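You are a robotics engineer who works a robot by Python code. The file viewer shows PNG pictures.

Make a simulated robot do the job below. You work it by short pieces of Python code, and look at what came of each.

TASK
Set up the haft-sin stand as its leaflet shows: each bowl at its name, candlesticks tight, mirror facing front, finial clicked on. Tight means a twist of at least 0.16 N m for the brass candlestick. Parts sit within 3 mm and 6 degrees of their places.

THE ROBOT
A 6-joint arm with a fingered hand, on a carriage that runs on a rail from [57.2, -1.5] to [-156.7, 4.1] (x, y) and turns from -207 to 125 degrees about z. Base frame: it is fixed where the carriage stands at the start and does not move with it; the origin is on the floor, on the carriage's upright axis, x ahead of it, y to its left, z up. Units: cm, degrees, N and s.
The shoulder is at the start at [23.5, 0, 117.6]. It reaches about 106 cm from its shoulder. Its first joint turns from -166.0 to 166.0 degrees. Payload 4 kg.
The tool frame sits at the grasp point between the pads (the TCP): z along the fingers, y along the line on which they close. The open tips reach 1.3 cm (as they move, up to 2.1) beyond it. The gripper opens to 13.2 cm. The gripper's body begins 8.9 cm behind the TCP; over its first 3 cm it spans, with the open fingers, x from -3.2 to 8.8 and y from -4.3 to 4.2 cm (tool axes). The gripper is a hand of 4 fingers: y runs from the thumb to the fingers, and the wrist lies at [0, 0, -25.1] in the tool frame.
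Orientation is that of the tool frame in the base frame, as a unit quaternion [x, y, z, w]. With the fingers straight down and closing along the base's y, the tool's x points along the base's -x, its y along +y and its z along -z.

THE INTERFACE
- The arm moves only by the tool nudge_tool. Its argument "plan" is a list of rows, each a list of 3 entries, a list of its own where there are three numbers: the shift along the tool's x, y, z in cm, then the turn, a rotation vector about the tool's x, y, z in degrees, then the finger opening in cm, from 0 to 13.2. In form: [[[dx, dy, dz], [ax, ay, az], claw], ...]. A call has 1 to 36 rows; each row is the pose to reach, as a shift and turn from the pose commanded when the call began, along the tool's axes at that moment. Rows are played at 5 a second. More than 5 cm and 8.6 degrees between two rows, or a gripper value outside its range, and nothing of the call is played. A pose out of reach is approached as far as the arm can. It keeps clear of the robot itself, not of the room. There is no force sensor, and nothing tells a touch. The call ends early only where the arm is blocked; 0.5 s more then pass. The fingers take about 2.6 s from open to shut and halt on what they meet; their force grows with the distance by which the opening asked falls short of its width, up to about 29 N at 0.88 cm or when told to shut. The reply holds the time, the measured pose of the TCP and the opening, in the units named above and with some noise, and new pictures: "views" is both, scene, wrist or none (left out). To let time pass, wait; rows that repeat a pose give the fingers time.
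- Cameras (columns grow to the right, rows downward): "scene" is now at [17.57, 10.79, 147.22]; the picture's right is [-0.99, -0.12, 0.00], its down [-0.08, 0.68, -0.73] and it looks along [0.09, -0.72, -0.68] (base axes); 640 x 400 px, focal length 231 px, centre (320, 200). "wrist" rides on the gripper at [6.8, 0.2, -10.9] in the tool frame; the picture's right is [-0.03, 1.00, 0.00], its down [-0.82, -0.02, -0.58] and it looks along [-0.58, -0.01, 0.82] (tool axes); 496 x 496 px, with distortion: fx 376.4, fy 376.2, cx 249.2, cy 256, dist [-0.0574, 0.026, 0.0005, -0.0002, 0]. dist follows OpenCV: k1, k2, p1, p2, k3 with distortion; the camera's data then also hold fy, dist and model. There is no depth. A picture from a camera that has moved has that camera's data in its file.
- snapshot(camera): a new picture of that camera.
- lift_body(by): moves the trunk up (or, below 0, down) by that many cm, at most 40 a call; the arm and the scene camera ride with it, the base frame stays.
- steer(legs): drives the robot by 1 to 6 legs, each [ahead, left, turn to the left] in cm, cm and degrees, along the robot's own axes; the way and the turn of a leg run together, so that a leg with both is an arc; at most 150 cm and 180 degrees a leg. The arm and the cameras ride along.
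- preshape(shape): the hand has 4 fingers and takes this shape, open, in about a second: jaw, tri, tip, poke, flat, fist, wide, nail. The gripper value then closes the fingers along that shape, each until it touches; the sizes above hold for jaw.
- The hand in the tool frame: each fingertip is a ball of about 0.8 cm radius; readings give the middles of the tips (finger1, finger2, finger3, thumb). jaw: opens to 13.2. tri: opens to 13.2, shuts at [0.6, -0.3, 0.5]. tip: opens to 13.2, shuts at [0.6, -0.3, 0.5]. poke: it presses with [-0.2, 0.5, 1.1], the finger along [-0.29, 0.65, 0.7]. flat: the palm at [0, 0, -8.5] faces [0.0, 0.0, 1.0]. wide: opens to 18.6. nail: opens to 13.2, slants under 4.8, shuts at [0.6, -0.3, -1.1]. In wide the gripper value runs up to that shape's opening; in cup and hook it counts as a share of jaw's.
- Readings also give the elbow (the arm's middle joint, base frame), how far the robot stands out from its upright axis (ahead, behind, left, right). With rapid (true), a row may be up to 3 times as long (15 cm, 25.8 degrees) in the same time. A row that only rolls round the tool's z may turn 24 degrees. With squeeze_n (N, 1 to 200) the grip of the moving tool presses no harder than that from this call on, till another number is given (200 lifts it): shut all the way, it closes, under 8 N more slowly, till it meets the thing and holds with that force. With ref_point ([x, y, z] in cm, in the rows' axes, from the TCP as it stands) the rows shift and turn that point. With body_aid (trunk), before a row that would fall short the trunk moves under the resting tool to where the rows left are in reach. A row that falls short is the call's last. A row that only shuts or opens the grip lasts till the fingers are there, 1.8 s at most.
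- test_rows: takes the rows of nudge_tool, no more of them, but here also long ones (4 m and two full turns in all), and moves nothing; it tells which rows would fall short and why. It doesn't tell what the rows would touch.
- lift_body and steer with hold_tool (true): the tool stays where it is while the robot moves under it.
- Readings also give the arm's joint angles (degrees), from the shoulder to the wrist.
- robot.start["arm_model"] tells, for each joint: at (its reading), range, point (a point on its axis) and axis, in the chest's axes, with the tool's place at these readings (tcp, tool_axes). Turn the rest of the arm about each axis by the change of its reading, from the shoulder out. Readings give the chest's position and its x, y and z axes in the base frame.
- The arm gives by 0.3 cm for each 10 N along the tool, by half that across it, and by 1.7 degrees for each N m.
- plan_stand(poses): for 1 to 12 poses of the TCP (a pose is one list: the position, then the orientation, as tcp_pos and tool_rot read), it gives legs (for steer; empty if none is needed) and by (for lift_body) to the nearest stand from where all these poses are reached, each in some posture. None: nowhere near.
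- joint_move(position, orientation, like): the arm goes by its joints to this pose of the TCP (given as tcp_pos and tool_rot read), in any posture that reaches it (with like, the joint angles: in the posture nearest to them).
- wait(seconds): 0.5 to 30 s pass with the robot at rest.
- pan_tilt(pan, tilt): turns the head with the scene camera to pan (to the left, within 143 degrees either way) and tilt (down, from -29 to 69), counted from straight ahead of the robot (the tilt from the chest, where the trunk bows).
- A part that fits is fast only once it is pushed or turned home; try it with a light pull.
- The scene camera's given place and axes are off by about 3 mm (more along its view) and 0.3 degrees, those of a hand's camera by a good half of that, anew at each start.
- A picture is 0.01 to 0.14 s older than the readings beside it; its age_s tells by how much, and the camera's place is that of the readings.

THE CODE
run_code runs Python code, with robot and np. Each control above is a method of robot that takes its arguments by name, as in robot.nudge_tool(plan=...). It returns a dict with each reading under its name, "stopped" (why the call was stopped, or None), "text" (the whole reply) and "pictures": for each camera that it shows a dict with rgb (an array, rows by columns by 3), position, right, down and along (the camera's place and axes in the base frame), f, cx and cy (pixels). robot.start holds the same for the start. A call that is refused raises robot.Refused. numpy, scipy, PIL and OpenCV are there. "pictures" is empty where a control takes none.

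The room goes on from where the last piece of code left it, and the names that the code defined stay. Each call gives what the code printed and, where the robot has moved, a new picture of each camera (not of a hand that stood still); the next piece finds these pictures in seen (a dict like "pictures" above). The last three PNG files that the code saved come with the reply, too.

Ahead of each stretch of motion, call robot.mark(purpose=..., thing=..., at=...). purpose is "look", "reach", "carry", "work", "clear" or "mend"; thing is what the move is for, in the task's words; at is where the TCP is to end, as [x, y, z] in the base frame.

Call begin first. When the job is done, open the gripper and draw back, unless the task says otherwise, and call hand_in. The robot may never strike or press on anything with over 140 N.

Request:
begin()

```text
The code runs in /workdir/runs/start0.
clock: 0.0
tcp_pos: [78.14, -24.14, 102.33]
tool_rot: [-0.001, 1.0, 0.0, 0.0]
finger_gap: 13.15
shape: jaw
fingertips: [[1.81, 7.43, 0.54], [-1.79, 7.38, 0.46], [-1.79, -7.37, 0.49], [1.82, -7.41, 0.46]]
joint angles: [24.0, 37.0, 0.0, 94.1, 0.0, 48.9, -114.0]
elbow: [50.12, -11.76, 149.0]
trunk travel left (down, up): [-49.1, 13.7]
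robot x, y, heading: [0.06, 0.19, 0.0]
stands out: [84.2, 180.0, 23.8, 32.6]
chest position: [23.57, -0.04, 117.66]
chest axes: [[1.0, 0.0, 0.0], [0.0, 1.0, 0.0], [0.0, 0.0, 1.0]]
head pan, tilt: [-82.9, 43.2]
at 0 s; pictures: scene, wrist
```

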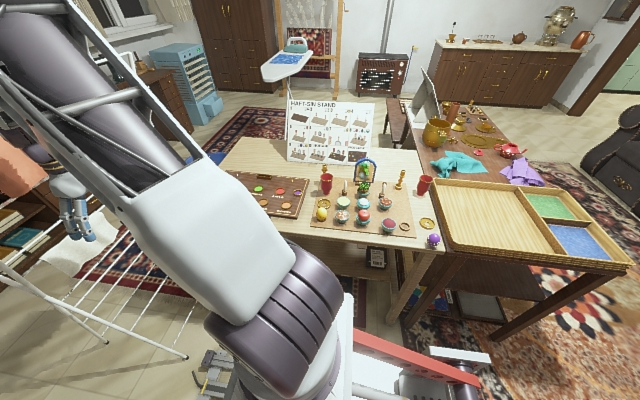

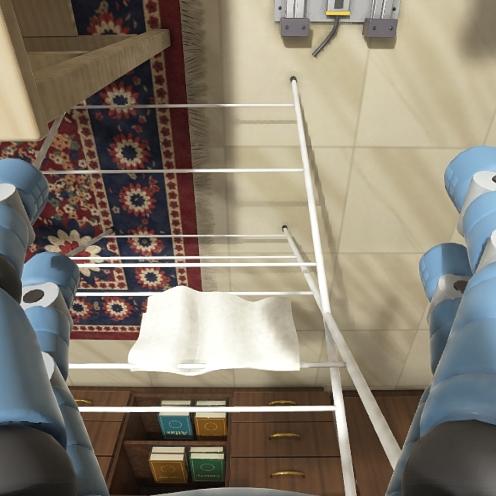

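```python
import json
from PIL import Image
s=robot.start
for k,v in s.items():
    if k!='pictures': print(k, v)
p=s['pictures']['scene']
for k,v in p.items():
    if k!='rgb': print(k,v)
im=Image.fromarray(p['rgb'])
im.crop((200,80,480,280)).resize((1400,1000),Image.LANCZOS).save('a.png')
```

```text
stopped None
text clock: 0.0
tcp_pos: [78.14, -24.14, 102.33]
tool_rot: [-0.001, 1.0, 0.0, 0.0]
finger_gap: 13.15
shape: jaw
fingertips: [[1.81, 7.43, 0.54], [-1.79, 7.38, 0.46], [-1.79, -7.37, 0.49], [1.82, -7.41, 0.46]]
joint angles: [24.0, 37.0, 0.0, 94.1, 0.0, 48.9, -114.0]
elbow: [50.12, -11.76, 149.0]
trunk travel left (down, up): [-49.1, 13.7]
robot x, y, heading: [0.06, 0.19, 0.0]
stands out: [84.2, 180.0, 23.8, 32.6]
chest position: [23.57, -0.04, 117.66]
chest axes: [[1.0, 0.0, 0.0], [0.0, 1.0, 0.0], [0.0, 0.0, 1.0]]
head pan, tilt: [-82.9, 43.2]
clock 0.0
tcp_pos [78.14, -24.14, 102.33]
tool_rot [-0.001, 1.0, 0.0, 0.0]
finger_gap 13.15
shape jaw
fingertips [[1.81, 7.43, 0.54], [-1.79, 7.38, 0.46], [-1.79, -7.37, 0.49], [1.82, -7.41, 0.46]]
joint angles [24.0, 37.0, 0.0, 94.1, 0.0, 48.9, -114.0]
elbow [50.12, -11.76, 149.0]
trunk travel left (down, up) [-49.1, 13.7]
robot x, y, heading [0.06, 0.19, 0.0]
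stands out [84.2, 180.0, 23.8, 32.6]
chest position [23.57, -0.04, 117.66]
chest axes [[1.0, 0.0, 0.0], [0.0, 1.0, 0.0], [0.0, 0.0, 1.0]]
head pan, tilt [-82.9, 43.2]
arm_model {'at': [23.98, 37.02, 0.0, 94.05, -0.01, 48.93, -113.98], 'range': [[-164.0, 164.0], [-84.0, 118.0], [0.0, 0.0], [2.0, 147.0], [-164.0, 164.0], [-115.0, 115.0], [-172.0, 172.0]], 'point': [[0.0, 0.0, -16.25], [0.0, 0.0, 0.0], [7.0, -3.11, 10.16], [26.24, -11.67, 31.44], [36.94, -16.43, 26.56], [54.55, -24.26, 9.76], [54.55, -24.26, 2.76]], 'axis': [[0.0, 0.0, -1.0], [0.4064, 0.9137, 0.0], [0.0, 0.0, 0.0], [0.4064, 0.9137, 0.0], [0.6888, -0.3064, -0.657], [0.4063, 0.9137, -0.0001], [0.0, -0.0001, -1.0]], 'slides': [False, False, False, False, False, False, False], 'tcp': [54.55, -24.27, -15.37], 'tool_axes': [[-1.0, -0.0001, 0.0], [-0.0001, 1.0, -0.0001], [0.0, -0.0001, -1.0]]}
position [ 17.57  10.79 147.22]
right [-0.9924 -0.1229  0.    ]
down [-0.0842  0.6797 -0.7287]
along [ 0.0896 -0.7231 -0.6849]
f 231.0
cx 320.0
cy 200.0
age_s 0.084
at 0 s; pictures: a.png
```

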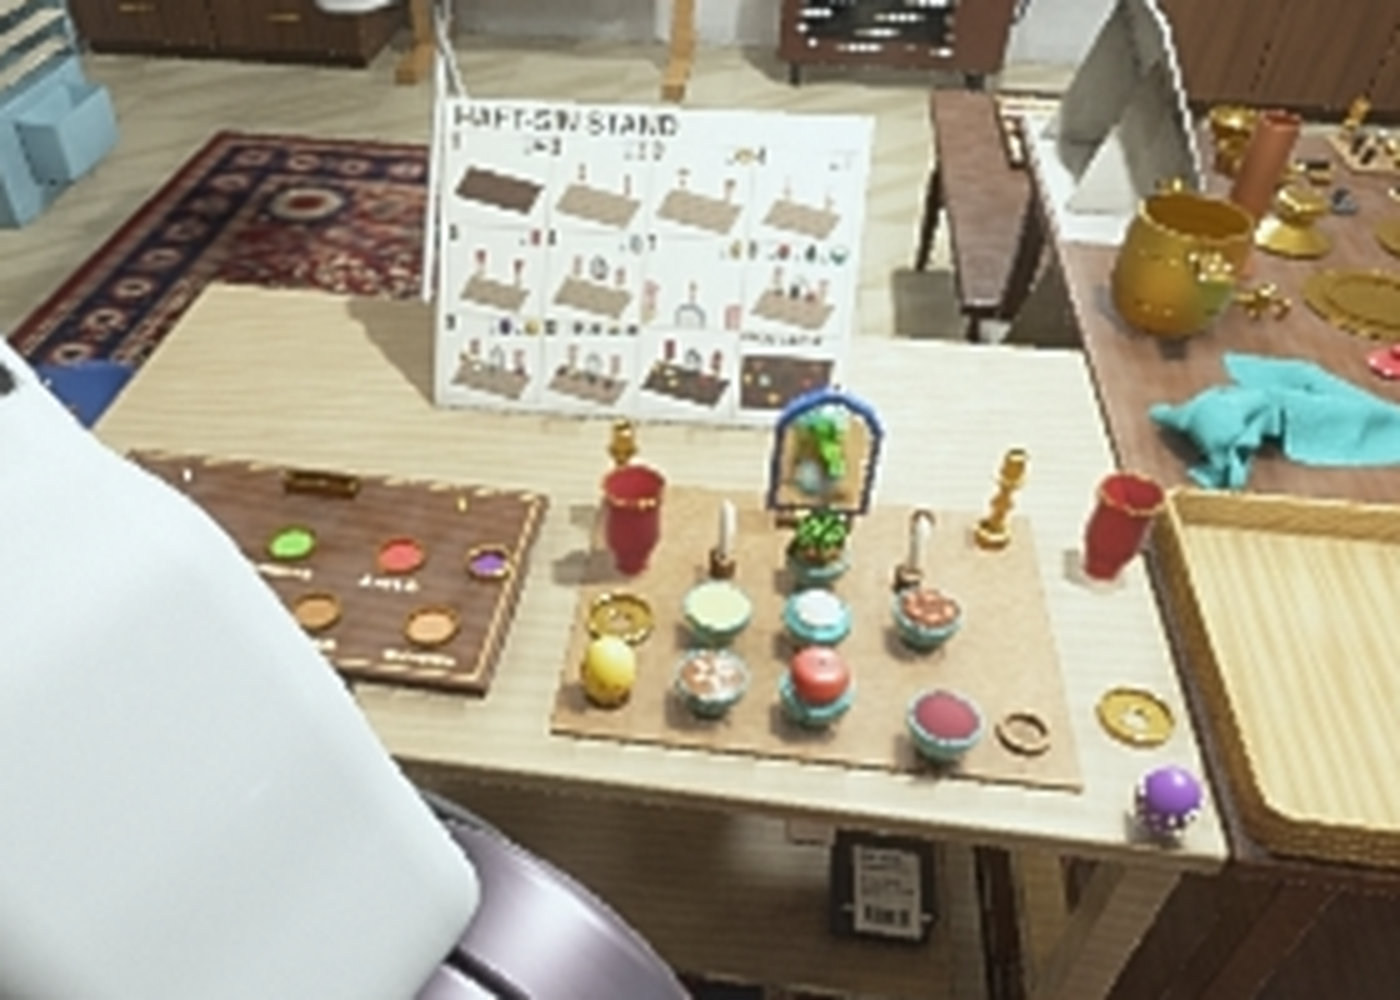

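```python
import cv2
from scipy.spatial.transform import Rotation as R, Slerp
np.set_printoptions(precision=2,suppress=True,linewidth=150)
def ray(p,u,v):
    if 'dist' in p and p['dist'] is not None:
        K=np.array([[p['f'],0,p['cx']],[0,p.get('fy',p['f']),p['cy']],[0,0,1.]])
        x,y=cv2.undistortPoints(np.array([[[u,v]]],float),K,np.array(p['dist'],float))[0,0]
    else:
        x,y=(u-p['cx'])/p['f'],(v-p['cy'])/p['f']
    d=np.array(p['right'])*x+np.array(p['down'])*y+np.array(p['along'])
    return np.array(p['position'],float),d/np.linalg.norm(d)
def onz(p,u,v,z):
    o,d=ray(p,u,v); return o+d*(z-o[2])/d[2]
def proj(p,X):
    X=np.atleast_2d(np.array(X,float))-np.array(p['position'])
    c=np.stack([X@np.array(p['right']),X@np.array(p['down']),X@np.array(p['along'])],1)
    K=np.array([[p['f'],0,p['cx']],[0,p.get('fy',p['f']),p['cy']],[0,0,1.]])
    D=np.array(p['dist'],float) if 'dist' in p else np.zeros(5)
    return cv2.projectPoints(c,np.zeros(3),np.zeros(3),K,D)[0][:,0]
def tri(obs):
    A=np.zeros((3,3));b=np.zeros(3)
    for p,u,v in obs:
        o,d=ray(p,u,v);M=np.eye(3)-np.outer(d,d);A+=M;b+=M@o
    X=np.linalg.solve(A,b)
    return X,[np.round(proj(p,X)[0]-[u,v],1) for p,u,v in obs]
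p0=robot.start['pictures']['scene']; w0=robot.start['pictures']['wrist']
print({k:v for k,v in w0.items() if k!='rgb'})
for z in (70,75,80):
    print(z)
    for n,(u,v) in dict(tabFR=(445,252),tabBR=(416,150),tabBL=(243,137),matFL=(311,226),matFR=(416,237),matBR=(405,183),leafBL=(287,161),leafBR=(369,166),brdFR=(297,218),brdBR=(309,179),brdBL=(226,171)).items():
        print('  ',n,onz(p0,u,v,z))
print(onz(p0,392,325,0))
print([m for m in dir(robot) if not m.startswith('_')])
```

```text
{'position': array([ 71.3 , -24.06, 113.1 ]), 'right': array([ 0.03,  1.  , -0.  ]), 'down': array([ 0.82, -0.02,  0.58]), 'along': array([ 0.58, -0.02, -0.82]), 'f': 376.4, 'cx': 249.2, 'cy': 256.0, 'fy': 376.2, 'dist': array([-0.06,  0.03,  0.  , -0.  ,  0.  ]), 'model': 'radial', 'age_s': 0.105}
70
   tabFR [-24.85 -47.12  70.  ]
   tabBR [ -27.05 -124.16   70.  ]
   tabBL [  87.99 -127.     70.  ]
   matFL [ 29.53 -53.83  70.  ]
   matFR [-14.83 -53.3   70.  ]
   matBR [-15.38 -89.31  70.  ]
   leafBL [  51.32 -101.95   70.  ]
   leafBR [   3.06 -102.73   70.  ]
   brdFR [ 36.5  -57.71  70.  ]
   brdBR [ 35.61 -86.45  70.  ]
   brdBL [ 83.15 -87.9   70.  ]
75
   tabFR [-22.1  -43.37  75.  ]
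   tabBR [ -24.16 -115.42   75.  ]
   tabBL [  83.43 -118.08   75.  ]
   matFL [ 28.76 -49.65  75.  ]
   matFR [-12.73 -49.15  75.  ]
   matBR [-13.25 -82.83  75.  ]
   leafBL [ 49.14 -94.65  75.  ]
   leafBR [  4.   -95.38  75.  ]
   brdFR [ 35.28 -53.27  75.  ]
   brdBR [ 34.44 -80.15  75.  ]
   brdBL [ 78.91 -81.51  75.  ]
80
   tabFR [-19.36 -39.62  80.  ]
   tabBR [ -21.27 -106.68   80.  ]
   tabBL [  78.87 -109.16   80.  ]
   matFL [ 27.98 -45.46  80.  ]
   matFR [-10.63 -45.    80.  ]
   matBR [-11.11 -76.35  80.  ]
   leafBL [ 46.95 -87.35  80.  ]
   leafBR [  4.94 -88.03  80.  ]
   brdFR [ 34.05 -48.84  80.  ]
   brdBR [ 33.27 -73.86  80.  ]
   brdBL [ 74.66 -75.12  80.  ]
[-18.62 -42.9    0.  ]
['Refused', 'start']
at 0 s; pictures: none, as the robot has not moved
```

```python
def Rdown(yaw):
    # fingers down; yaw=0: tool x = -base x ; yaw=-90: tool x = +base y (camera toward robot side, looks toward -y)
    return R.from_euler('z',yaw,degrees=True)*R.from_quat([0,1,0,0])
q=list(Rdown(-90).as_quat())
poses=[[x,y,z]+q for x,y,z in [(-20,-47,81),(-18,-70,90),(72,-75,90),(72,-54,81),(24,-52,81),(55,-78,100),(10,-78,95)]]
print(robot.plan_stand(poses=poses))
ims=[robot.snapshot(camera='scene')['pictures']['scene']['rgb'].astype(float) for i in range(8)]
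m=np.mean(ims,0).astype(np.uint8)
Image.fromarray(m).crop((280,92,385,172)).resize((1470,1120),Image.BICUBIC).save('a.png')
Image.fromarray(m).crop((200,250,520,400)).resize((1280,600),Image.BICUBIC).save('b.png')
```

```text
{'stopped': None, 'text': 'legs: [[14.99, -0.39, 0.0], [0.0, 0.0, -60.0]]\nby: 0.0', 'legs': [[14.99, -0.39, 0.0], [0.0, 0.0, -60.0]], 'by': 0.0, 'pictures': {}}
at 0 s; pictures: scene, wrist, a.png, b.png
```

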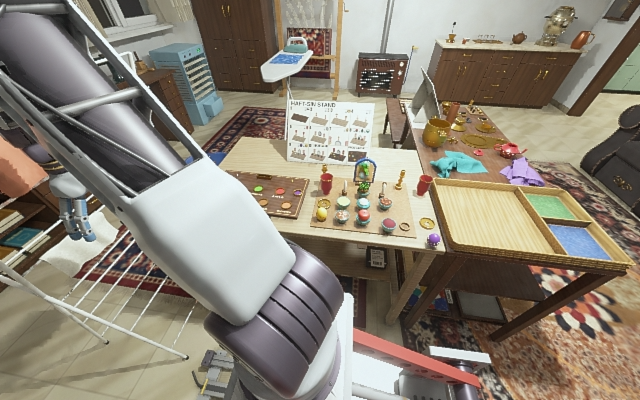

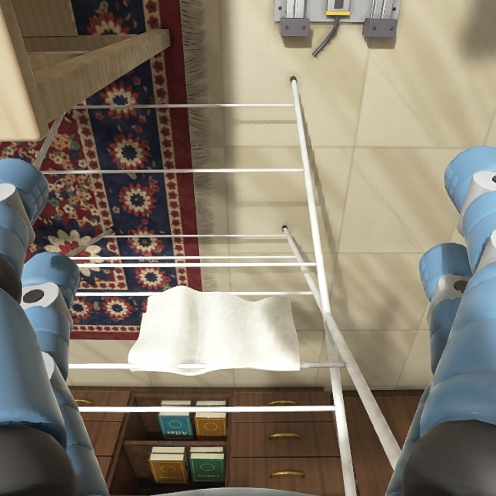

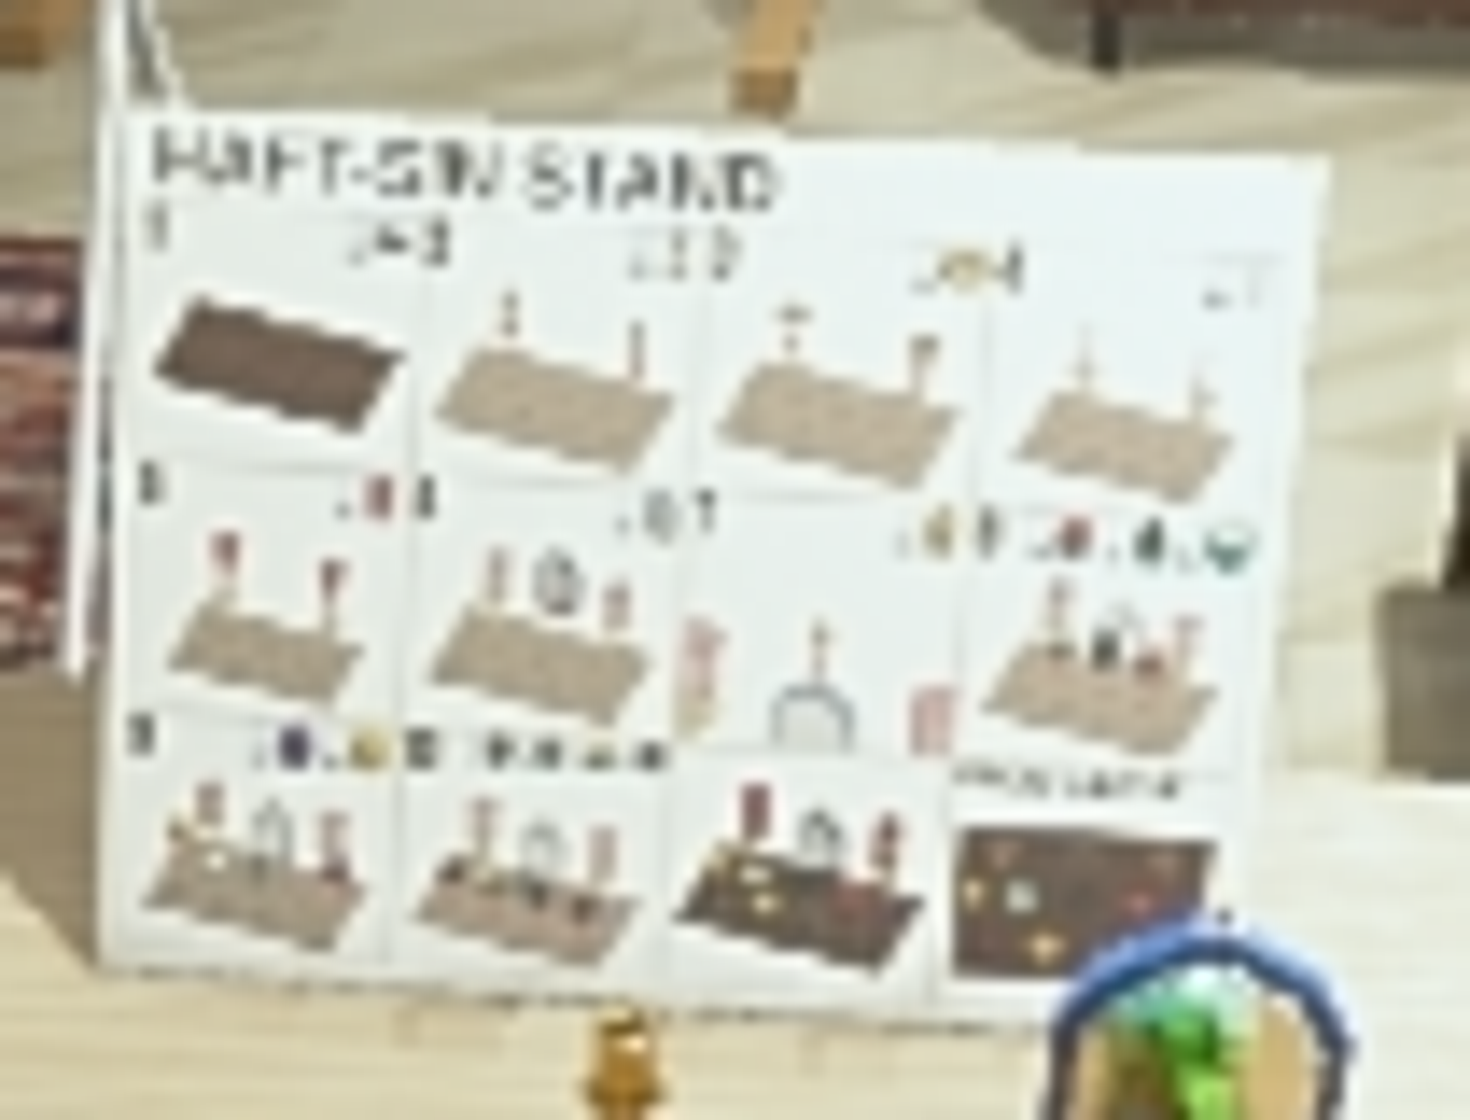

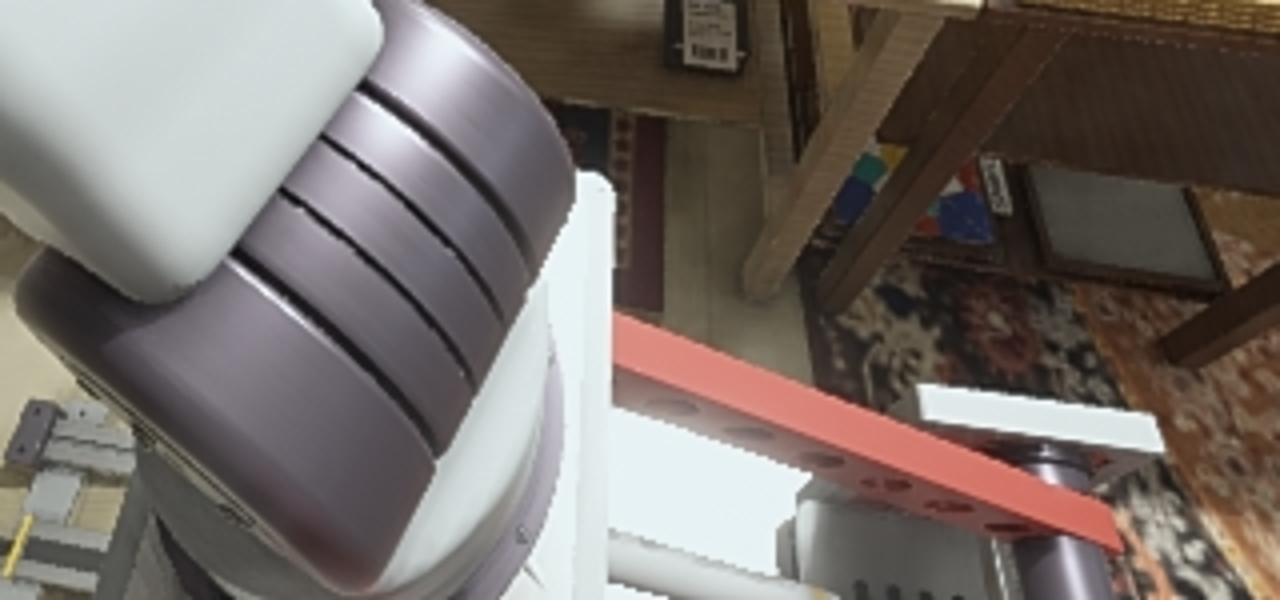

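```python
robot.mark(purpose='reach',thing='haft-sin stand and its leaflet',at=[33,-80,102])
r=robot.steer(legs=[[0,0,-60],[7.84,12.8,0]])
print(r['text'])
r=robot.pan_tilt(pan=-30,tilt=52)
print(r['text'])
print({k:v for k,v in r['pictures']['scene'].items() if k!='rgb'})
```

```text
clock: 4.3
tcp_pos: [32.1, -80.38, 102.2]
tool_rot: [0.507, 0.862, -0.001, 0.0]
finger_gap: 13.15
shape: jaw
fingertips: [[1.81, 7.43, 0.54], [-1.79, 7.38, 0.46], [-1.79, -7.37, 0.49], [1.82, -7.41, 0.46]]
joint angles: [24.0, 37.0, 0.0, 94.0, 0.0, 48.9, -114.0]
elbow: [28.91, -49.3, 148.71]
trunk travel left (down, up): [-49.1, 13.7]
robot x, y, heading: [15.81, -0.47, -60.7]
stands out: [84.2, 110.6, 62.6, 174.5]
chest position: [26.66, -20.92, 117.57]
chest axes: [[0.4869, -0.8734, 0.0001], [0.8734, 0.4869, 0.0], [0.0, 0.0, 1.0]]
head pan, tilt: [-82.9, 43.2]
clock: 5.9
tcp_pos: [32.21, -80.43, 102.24]
tool_rot: [0.507, 0.862, -0.001, 0.0]
finger_gap: 13.15
shape: jaw
fingertips: [[1.81, 7.43, 0.54], [-1.79, 7.38, 0.46], [-1.79, -7.37, 0.49], [1.82, -7.41, 0.46]]
joint angles: [24.0, 37.0, 0.0, 94.1, 0.0, 48.9, -114.0]
elbow: [29.42, -49.43, 149.17]
trunk travel left (down, up): [-49.1, 13.7]
robot x, y, heading: [15.34, -0.66, -60.8]
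stands out: [84.2, 110.6, 62.5, 174.5]
chest position: [26.76, -21.03, 117.64]
chest axes: [[0.4869, -0.8734, 0.0], [0.8734, 0.4869, 0.0], [0.0, 0.0, 1.0]]
head pan, tilt: [-30.1, 52.1]
{'position': array([ 39.86, -13.06, 146.  ]), 'right': array([-1.  ,  0.02,  0.  ]), 'down': array([ 0.01,  0.79, -0.61]), 'along': array([-0.01, -0.61, -0.79]), 'f': 231.0, 'cx': 320.0, 'cy': 200.0, 'age_s': 0.091}
at 6 s; pictures: scene, wrist
```

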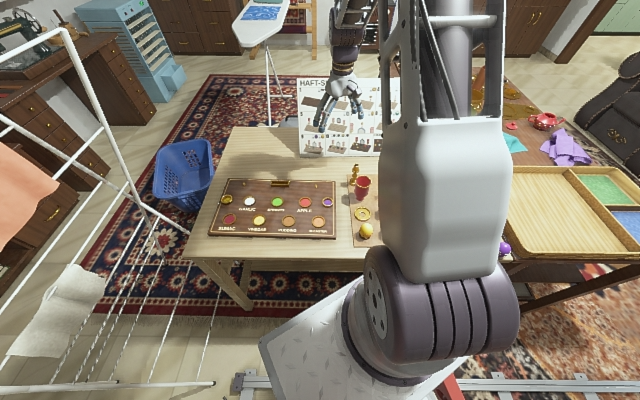

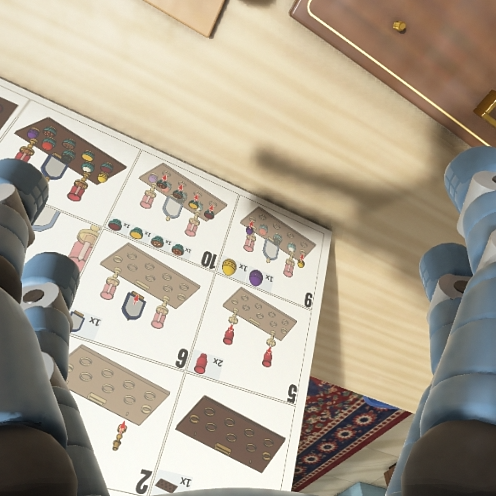

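```python
PICS={}
def snap(cam='wrist',n=4,name=None):
    rs=[robot.snapshot(camera=cam) for i in range(n)]
    ps=[r['pictures'][cam] for r in rs]
    p=dict(ps[-1])
    p['rgb']=np.mean([q['rgb'].astype(float) for q in ps],0).round().astype(np.uint8)
    for k in ('position','right','down','along'):
        p[k]=np.mean([q[k] for q in ps],0)
    if 'tcp_pos' in rs[0]:
        p['tcp']=np.mean([r['tcp_pos'] for r in rs],0)
        p['rot']=R.from_quat([r['tool_rot'] for r in rs]).mean()
    if name: PICS[name]=p
    return p
def show(p,box=None,s=3,fn='a.png',rot=False,grid=0,pts=None):
    im=p['rgb']; H,W=im.shape[:2]
    if box is None: box=(0,0,W,H)
    x0,y0,x1,y1=box
    c=np.array(Image.fromarray(im).crop(box).resize((int((x1-x0)*s),int((y1-y0)*s)),Image.BICUBIC))
    if pts is not None:
        for u,v in pts:
            cv2.circle(c,(int(round((u+.5-x0)*s)),int(round((v+.5-y0)*s))),2,(255,0,255),-1)
    if grid:
        for u in range((x0//grid+1)*grid,x1,grid):
            X=int((u+.5-x0)*s); cv2.line(c,(X,0),(X,8),(0,255,255),1); cv2.putText(c,str(u),(X-12,22),0,0.42,(0,255,255),1)
        for v in range((y0//grid+1)*grid,y1,grid):
            Y=int((v+.5-y0)*s); cv2.line(c,(0,Y),(8,Y),(0,255,255),1); cv2.putText(c,str(v),(10,Y+4),0,0.42,(0,255,255),1)
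    if rot: c=c[::-1,::-1]
    Image.fromarray(c).save(fn)
rr=robot.snapshot(camera='wrist'); print(rr.keys()); print(rr['text'])
np.set_printoptions(precision=4); print({k:v for k,v in rr['pictures']['wrist'].items() if k!='rgb'}); np.set_printoptions(precision=2)
PICS['s0']=p0
s1=snap('scene',6,'s1'); w1=snap('wrist',6,'w1')
show(s1,(190,150,390,270),7,'a.png',grid=10)
show(w1,None,3,'b.png',rot=True)
```

```text
dict_keys(['stopped', 'text', 'taken', 'pictures'])
taken
{'position': array([ 28.92, -74.15, 113.17]), 'right': array([0.8853, 0.4649, 0.0012]), 'down': array([ 0.3789, -0.723 ,  0.5776]), 'along': array([ 0.2694, -0.511 , -0.8163]), 'f': 376.4, 'cx': 249.2, 'cy': 256.0, 'fy': 376.2, 'dist': array([-0.0574,  0.026 ,  0.0005, -0.0002,  0.    ]), 'model': 'radial', 'age_s': 0.112}
at 6 s; pictures: a.png, b.png
```

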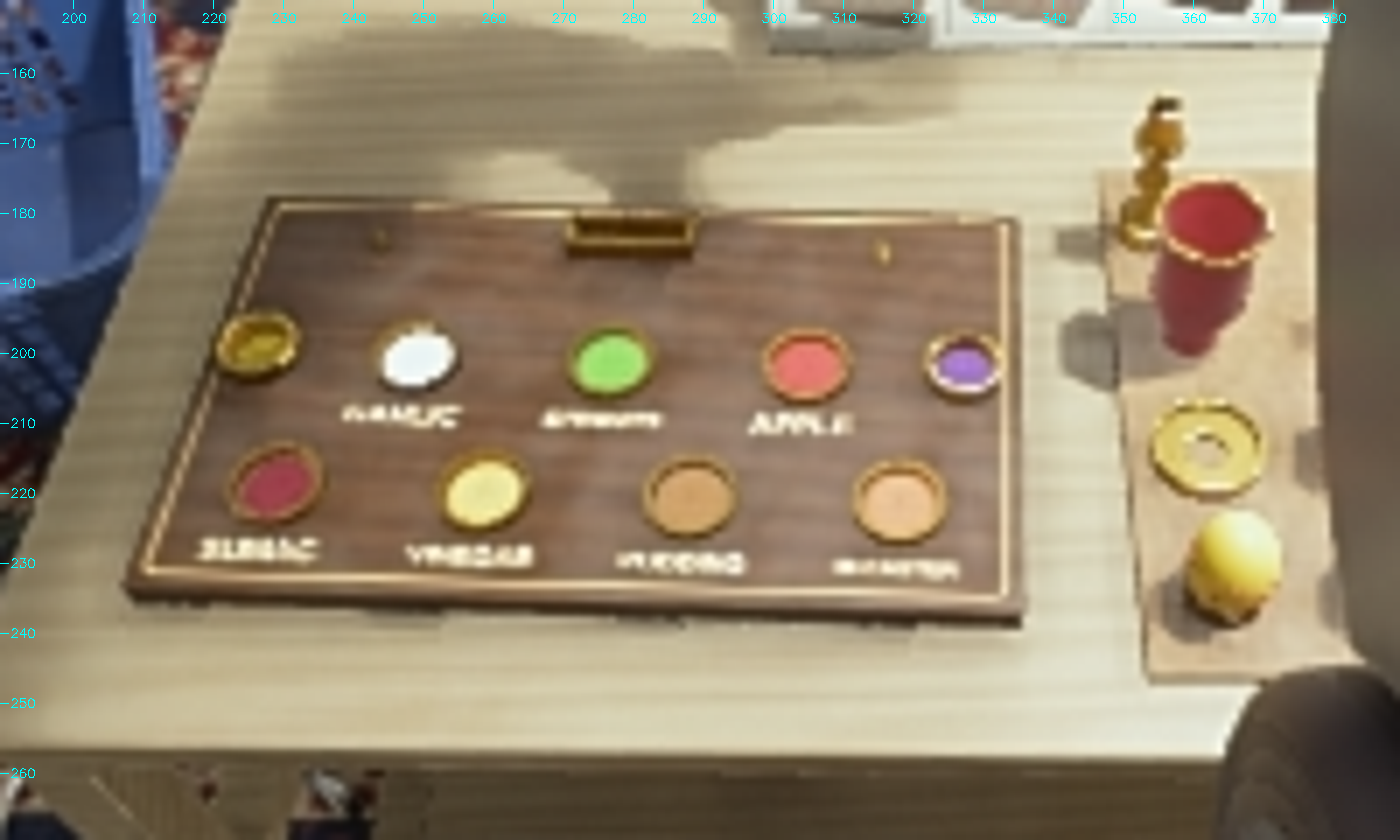

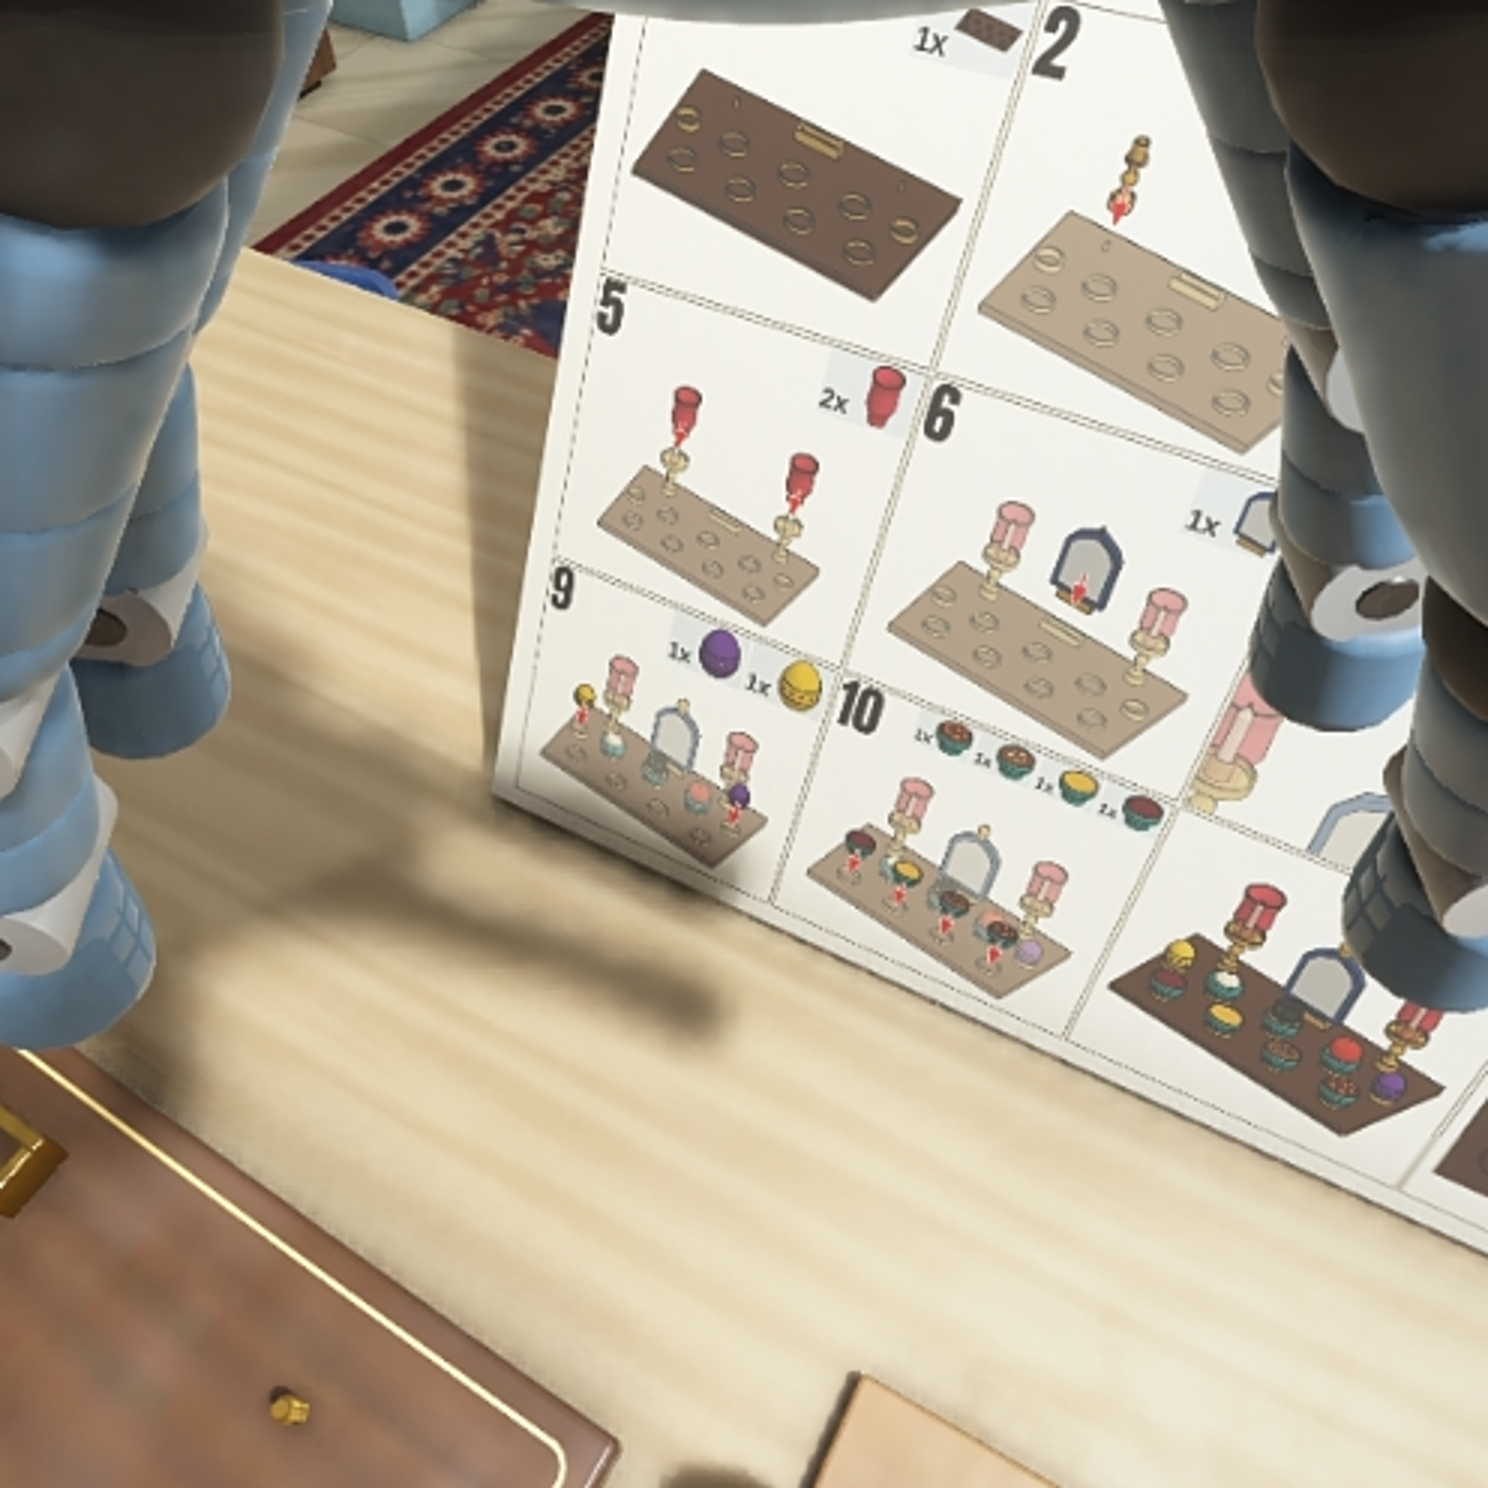

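```python
print(tri([(p0,287,161),(s1,299.5,156),(w1,330.8,230.5)]))
print(tri([(s1,346.5,174),(w1,208.2,37.2)]))
print(tri([(p0,309,179),(s1,334.5,180.5),(w1,291.5,15.5)]))
print(tri([(s1,315.5,184.5),(w1,400.2,25.5)]))
print(tri([(p0,292,180.3),(s1,315.5,184.5),(w1,400.2,25.5)]))
# camera in tool frame
np.set_printoptions(precision=4)
CAMP=np.array([6.8,0.2,-10.9])
Rt=R.from_quat(r['tool_rot'])
print(Rt.inv().apply(w1['position']-np.array(r['tcp_pos'])),[Rt.inv().apply(w1[k]) for k in ('right','down','along')])
Rt=R.from_quat(robot.start['tool_rot'])
print(Rt.inv().apply(w0['position']-np.array(robot.start['tcp_pos'])),[Rt.inv().apply(w0[k]) for k in ('right','down','along')])
ps=[robot.snapshot(camera='wrist')['pictures']['wrist'] for i in range(5)]
for q_ in ps: print(q_['position'],q_['along'])
np.set_printoptions(precision=2)
```

```text
(array([ 47.17, -88.99,  78.88]), [array([0.5, 0. ]), array([0.7, 1. ]), array([3.8, 5.5])])
(array([ 27.77, -78.14,  79.23]), [array([1. , 0.1]), array([4.3, 3.4])])
(array([ 32.96, -73.79,  80.08]), [array([0.6, 0. ]), array([0.8, 0.3]), array([6.6, 5. ])])
(array([ 40.15, -70.64,  81.27]), [array([1.3, 0.5]), array([4.2, 5.8])])
(array([ 40.31, -70.6 ,  81.17]), [array([ 0.6, -0.1]), array([0.8, 0.8]), array([5.9, 6.3])])
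[  7.0763   0.1575 -10.9375] [array([-0.0239,  0.9997, -0.0029]), array([-0.8166, -0.0212, -0.5767]), array([-0.5767, -0.0115,  0.8169])]
[  6.8398   0.0937 -10.77  ] [array([-0.0286,  0.9996,  0.0012]), array([-0.8156, -0.0226, -0.5783]), array([-0.578 , -0.0175,  0.8158])]
[ 28.92 -74.15 113.17] [ 0.2694 -0.511  -0.8163]
[ 28.92 -74.15 113.17] [ 0.2694 -0.511  -0.8163]
[ 28.92 -74.15 113.17] [ 0.2694 -0.511  -0.8163]
[ 28.92 -74.15 113.17] [ 0.2694 -0.511  -0.8163]
[ 28.92 -74.15 113.17] [ 0.2694 -0.511  -0.8163]
at 6 s; pictures: none, as the robot has not moved
```

```python
def Rof(P):
    return R.from_euler('z',P[3],degrees=True)*R.from_quat([0,1,0,0])*R.from_euler('y',-P[4],degrees=True)*R.from_euler('x',P[5],degrees=True)
def Pof(pos,rot,yaw_near=-90):
    M=rot.as_matrix()
    from scipy.optimize import least_squares
    y0=np.degrees(np.arctan2(-M[0,1],M[1,1])); y0+=360*round((yaw_near-y0)/360)
    f=lambda a:(Rof([0,0,0,*a]).inv()*rot).as_rotvec()
    a=least_squares(f,[y0,0,0]).x
    return np.array([*pos,*a])
class S: pass
S.P=np.array([32.16,-80.40,102.25,-60.85,0,0]); S.claw=13.2; S.last=r; S.log=[]
def W(x=None,y=None,z=None,yaw=None,pitch=None,roll=None,claw=None,v=18,w=36,dx=0,dy=0,dz=0,dyaw=0,t=0):
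    return dict(P=[x,y,z,yaw,pitch,roll],d=[dx,dy,dz,dyaw,0,0],claw=claw,v=v,w=w,t=t)
def path(wps,sm=0.5):
    P=S.P.copy(); c=S.claw; T=[0]; Q=[np.r_[P,c]]
    for wp in wps:
        N=np.array([P[i] if wp['P'][i] is None else wp['P'][i] for i in range(6)],float)+wp['d']
        cn=c if wp['claw'] is None else wp['claw']
        dur=max(np.linalg.norm(N[:3]-P[:3])/wp['v'],np.linalg.norm(N[3:]-P[3:])/wp['w'],abs(cn-c)/6,wp['t'],1e-3)
        T.append(T[-1]+dur);Q.append(np.r_[N,cn]);P=N;c=cn
    T=np.array(T);Q=np.array(Q)
    n=int(np.ceil((T[-1]+sm)/0.2-1e-6)); ts=np.arange(1,n+1)*(T[-1]+sm)/n
    out=[]
    for t in ts:
        tt=t-np.linspace(0,sm,15)
        out.append([np.interp(tt,T,Q[:,i]).mean() for i in range(7)])
    out=np.array(out); out[-1]=Q[-1]
    return out
def torows(Ps,P0):
    R0=Rof(P0); rows=[]
    for q in Ps:
        d=R0.inv().apply(q[:3]-P0[:3]); a=np.degrees((R0.inv()*Rof(q)).as_rotvec())
        rows.append([[round(float(x),4) for x in d],[round(float(x),4) for x in a],float(np.clip(q[6],0,13.2))])
    return rows
def brief(r):
    P=Pof(r['tcp_pos'],R.from_quat(r['tool_rot']),S.P[3])
    print('t',r['clock'],'cmd',S.P,'err',P-S.P,'gap',r['finger_gap'],'J',r['joint angles'],'stop',r['stopped'])
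def test(wps,sm=0.5):
    Ps=path(wps,sm); idx=np.unique(np.linspace(0,len(Ps)-1,min(36,len(Ps))).round().astype(int))
    print(len(Ps),robot.test_rows(plan=torows(Ps[idx],S.P))['text'])
def play(Ps,**kw):
    for i in range(0,len(Ps),36):
        ch=Ps[i:i+36]
        r=robot.nudge_tool(plan=torows(ch,S.P),**kw)
        S.P=ch[-1,:6].copy(); S.claw=ch[-1,6]; S.last=r; S.log.append((S.P.copy(),r['tcp_pos'],r['tool_rot'],r['clock']))
        if r['stopped']:
            print(r['text']); brief(r); raise RuntimeError('stopped: '+str(r['stopped']))
    brief(r); return r
def go(*wps,sm=0.5,**kw): return play(path(wps,sm),**kw)
def grip(c,f=None,n=1):
    kw={} if f is None else dict(squeeze_n=f)
    r=play(np.array([np.r_[S.P,c]]*n),**kw); print('tips',r['fingertips']); return r
def camchk(p):
    Rt=Rof(S.P); np.set_printoptions(precision=4)
    print('cam in cmd tool',Rt.inv().apply(p['position']-S.P[:3]),Rt.inv().apply(p['right']),Rt.inv().apply(p['along'])); np.set_printoptions(precision=2)
camchk(w1)
wp=[W(19,-71,105,-90,14)]
test(wp)
robot.mark(purpose='look',thing='leaflet',at=[19,-71,105])
r=go(*wp)
w2=snap('wrist',4,'w2'); camchk(w2); show(w2,None,3,'a.png',rot=True)
```

```text
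cam in cmd tool [  7.0366   0.2147 -10.92  ] [-0.0252  0.9996 -0.0012] [-0.5775 -0.0136  0.8163]
8 every row is in reach
fingertips at the last pose, as now bent (base frame): [[26.3, -69.4, 104.0], [26.3, -72.9, 104.9], [11.5, -72.9, 104.9], [11.5, -69.4, 104.0]]
t 7.9 cmd [ 19. -71. 105. -90.  14.   0.] err [-0.02  0.03 -0.13 -0.1   0.14 -0.18] gap 13.15 J [39.4, 19.5, 0.0, 122.0, 6.1, 24.6, -105.3] stop None
cam in cmd tool [  7.0962   0.13   -10.8078] [-0.027   0.9996 -0.0008] [-0.5811 -0.015   0.8137]
at 8 s; pictures: scene, wrist, a.png
```

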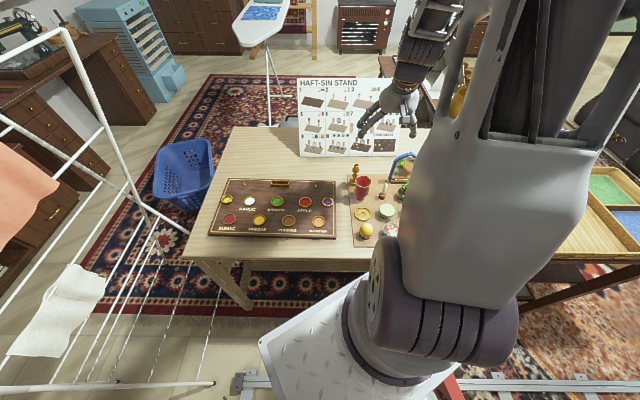

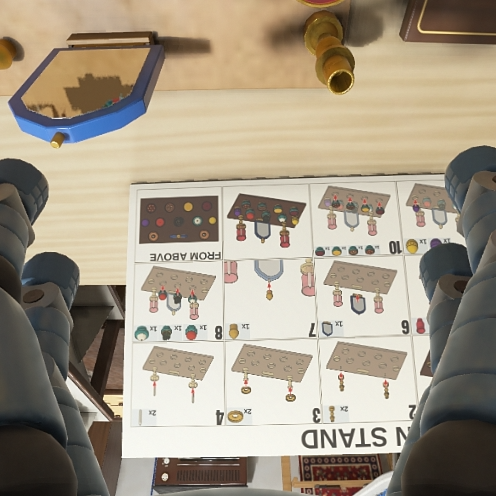

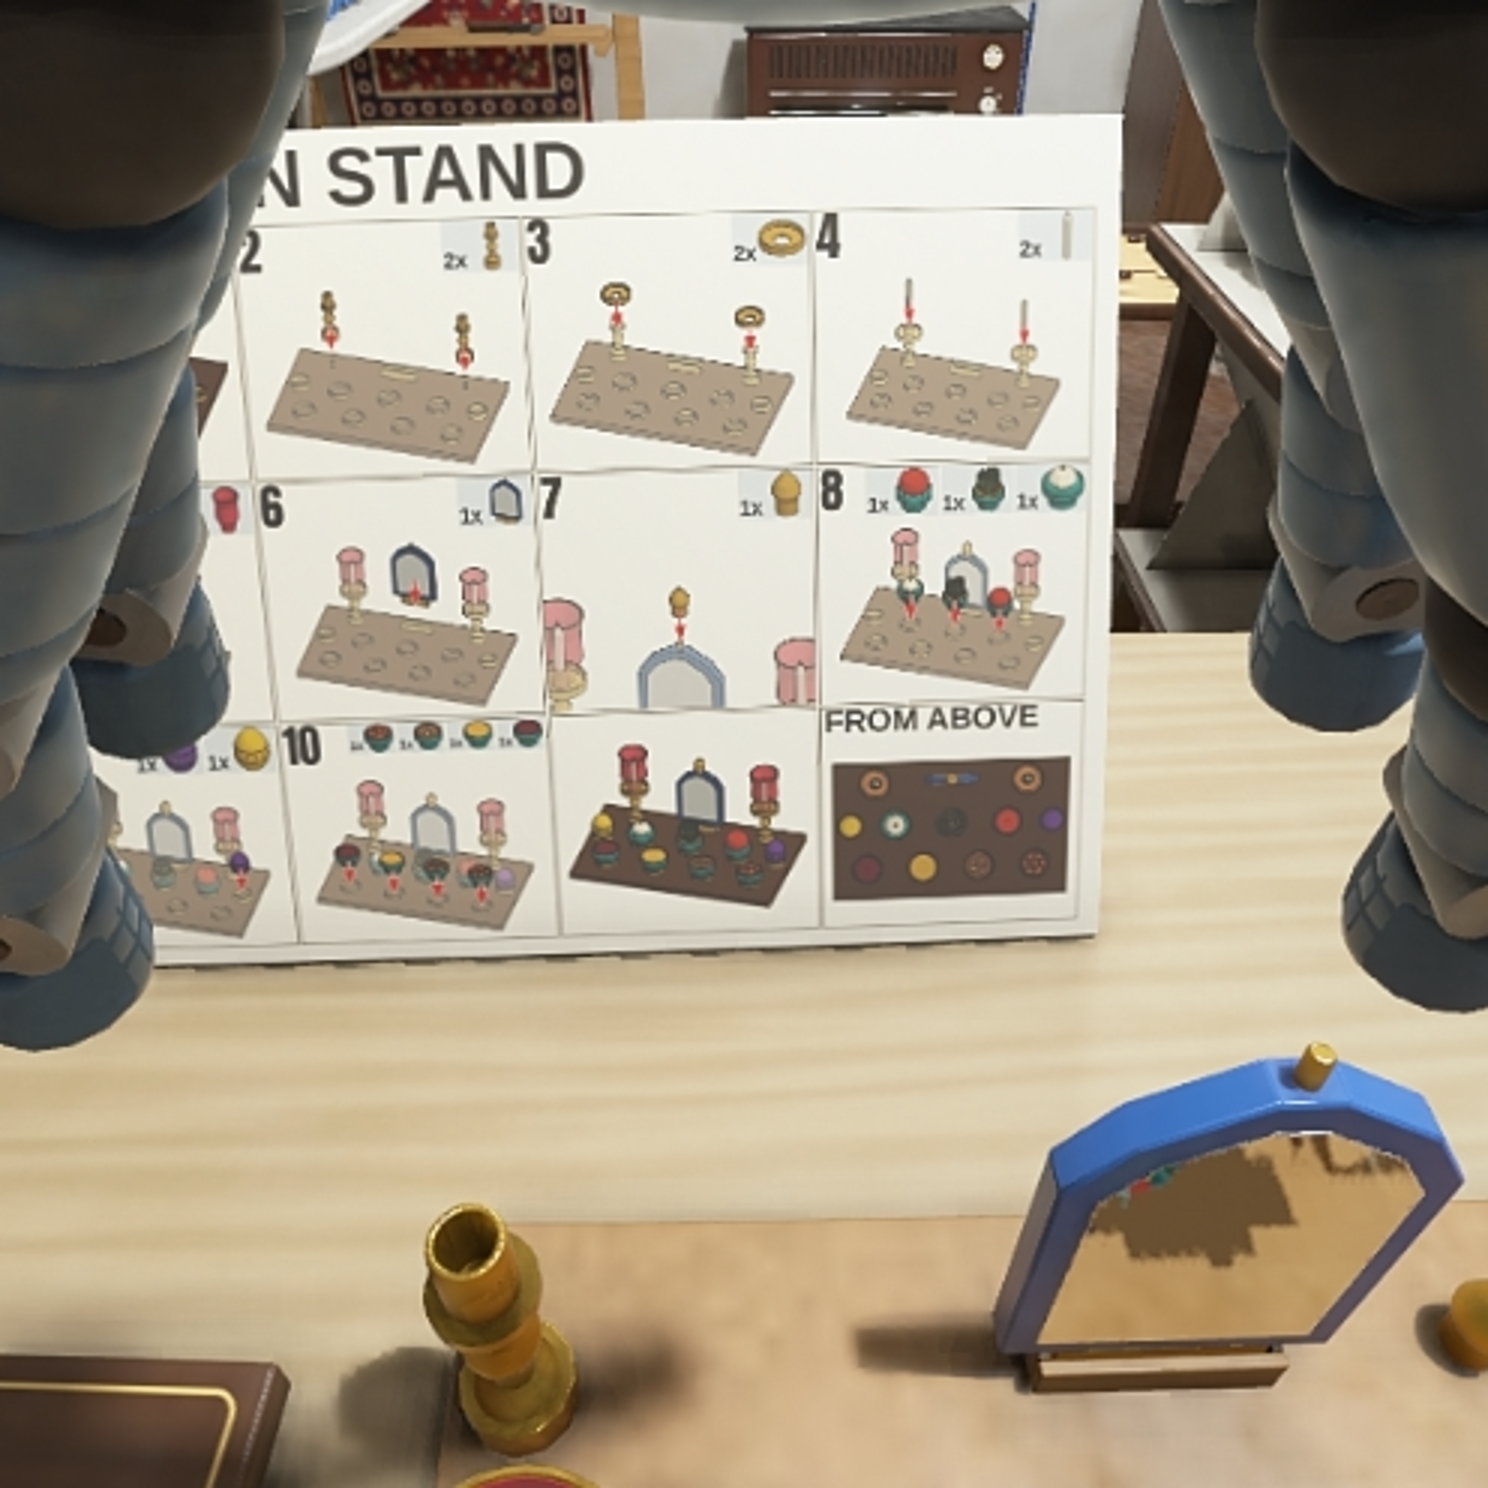

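```python
show(w2,(130,255,425,430),5,'a.png',rot=True)
show(w2,(130,175,425,265),5,'b.png',rot=True)
show(w2,(280,0,400,110),10,'c.png',grid=10)
```

```text
at 8 s; pictures: a.png, b.png, c.png
```

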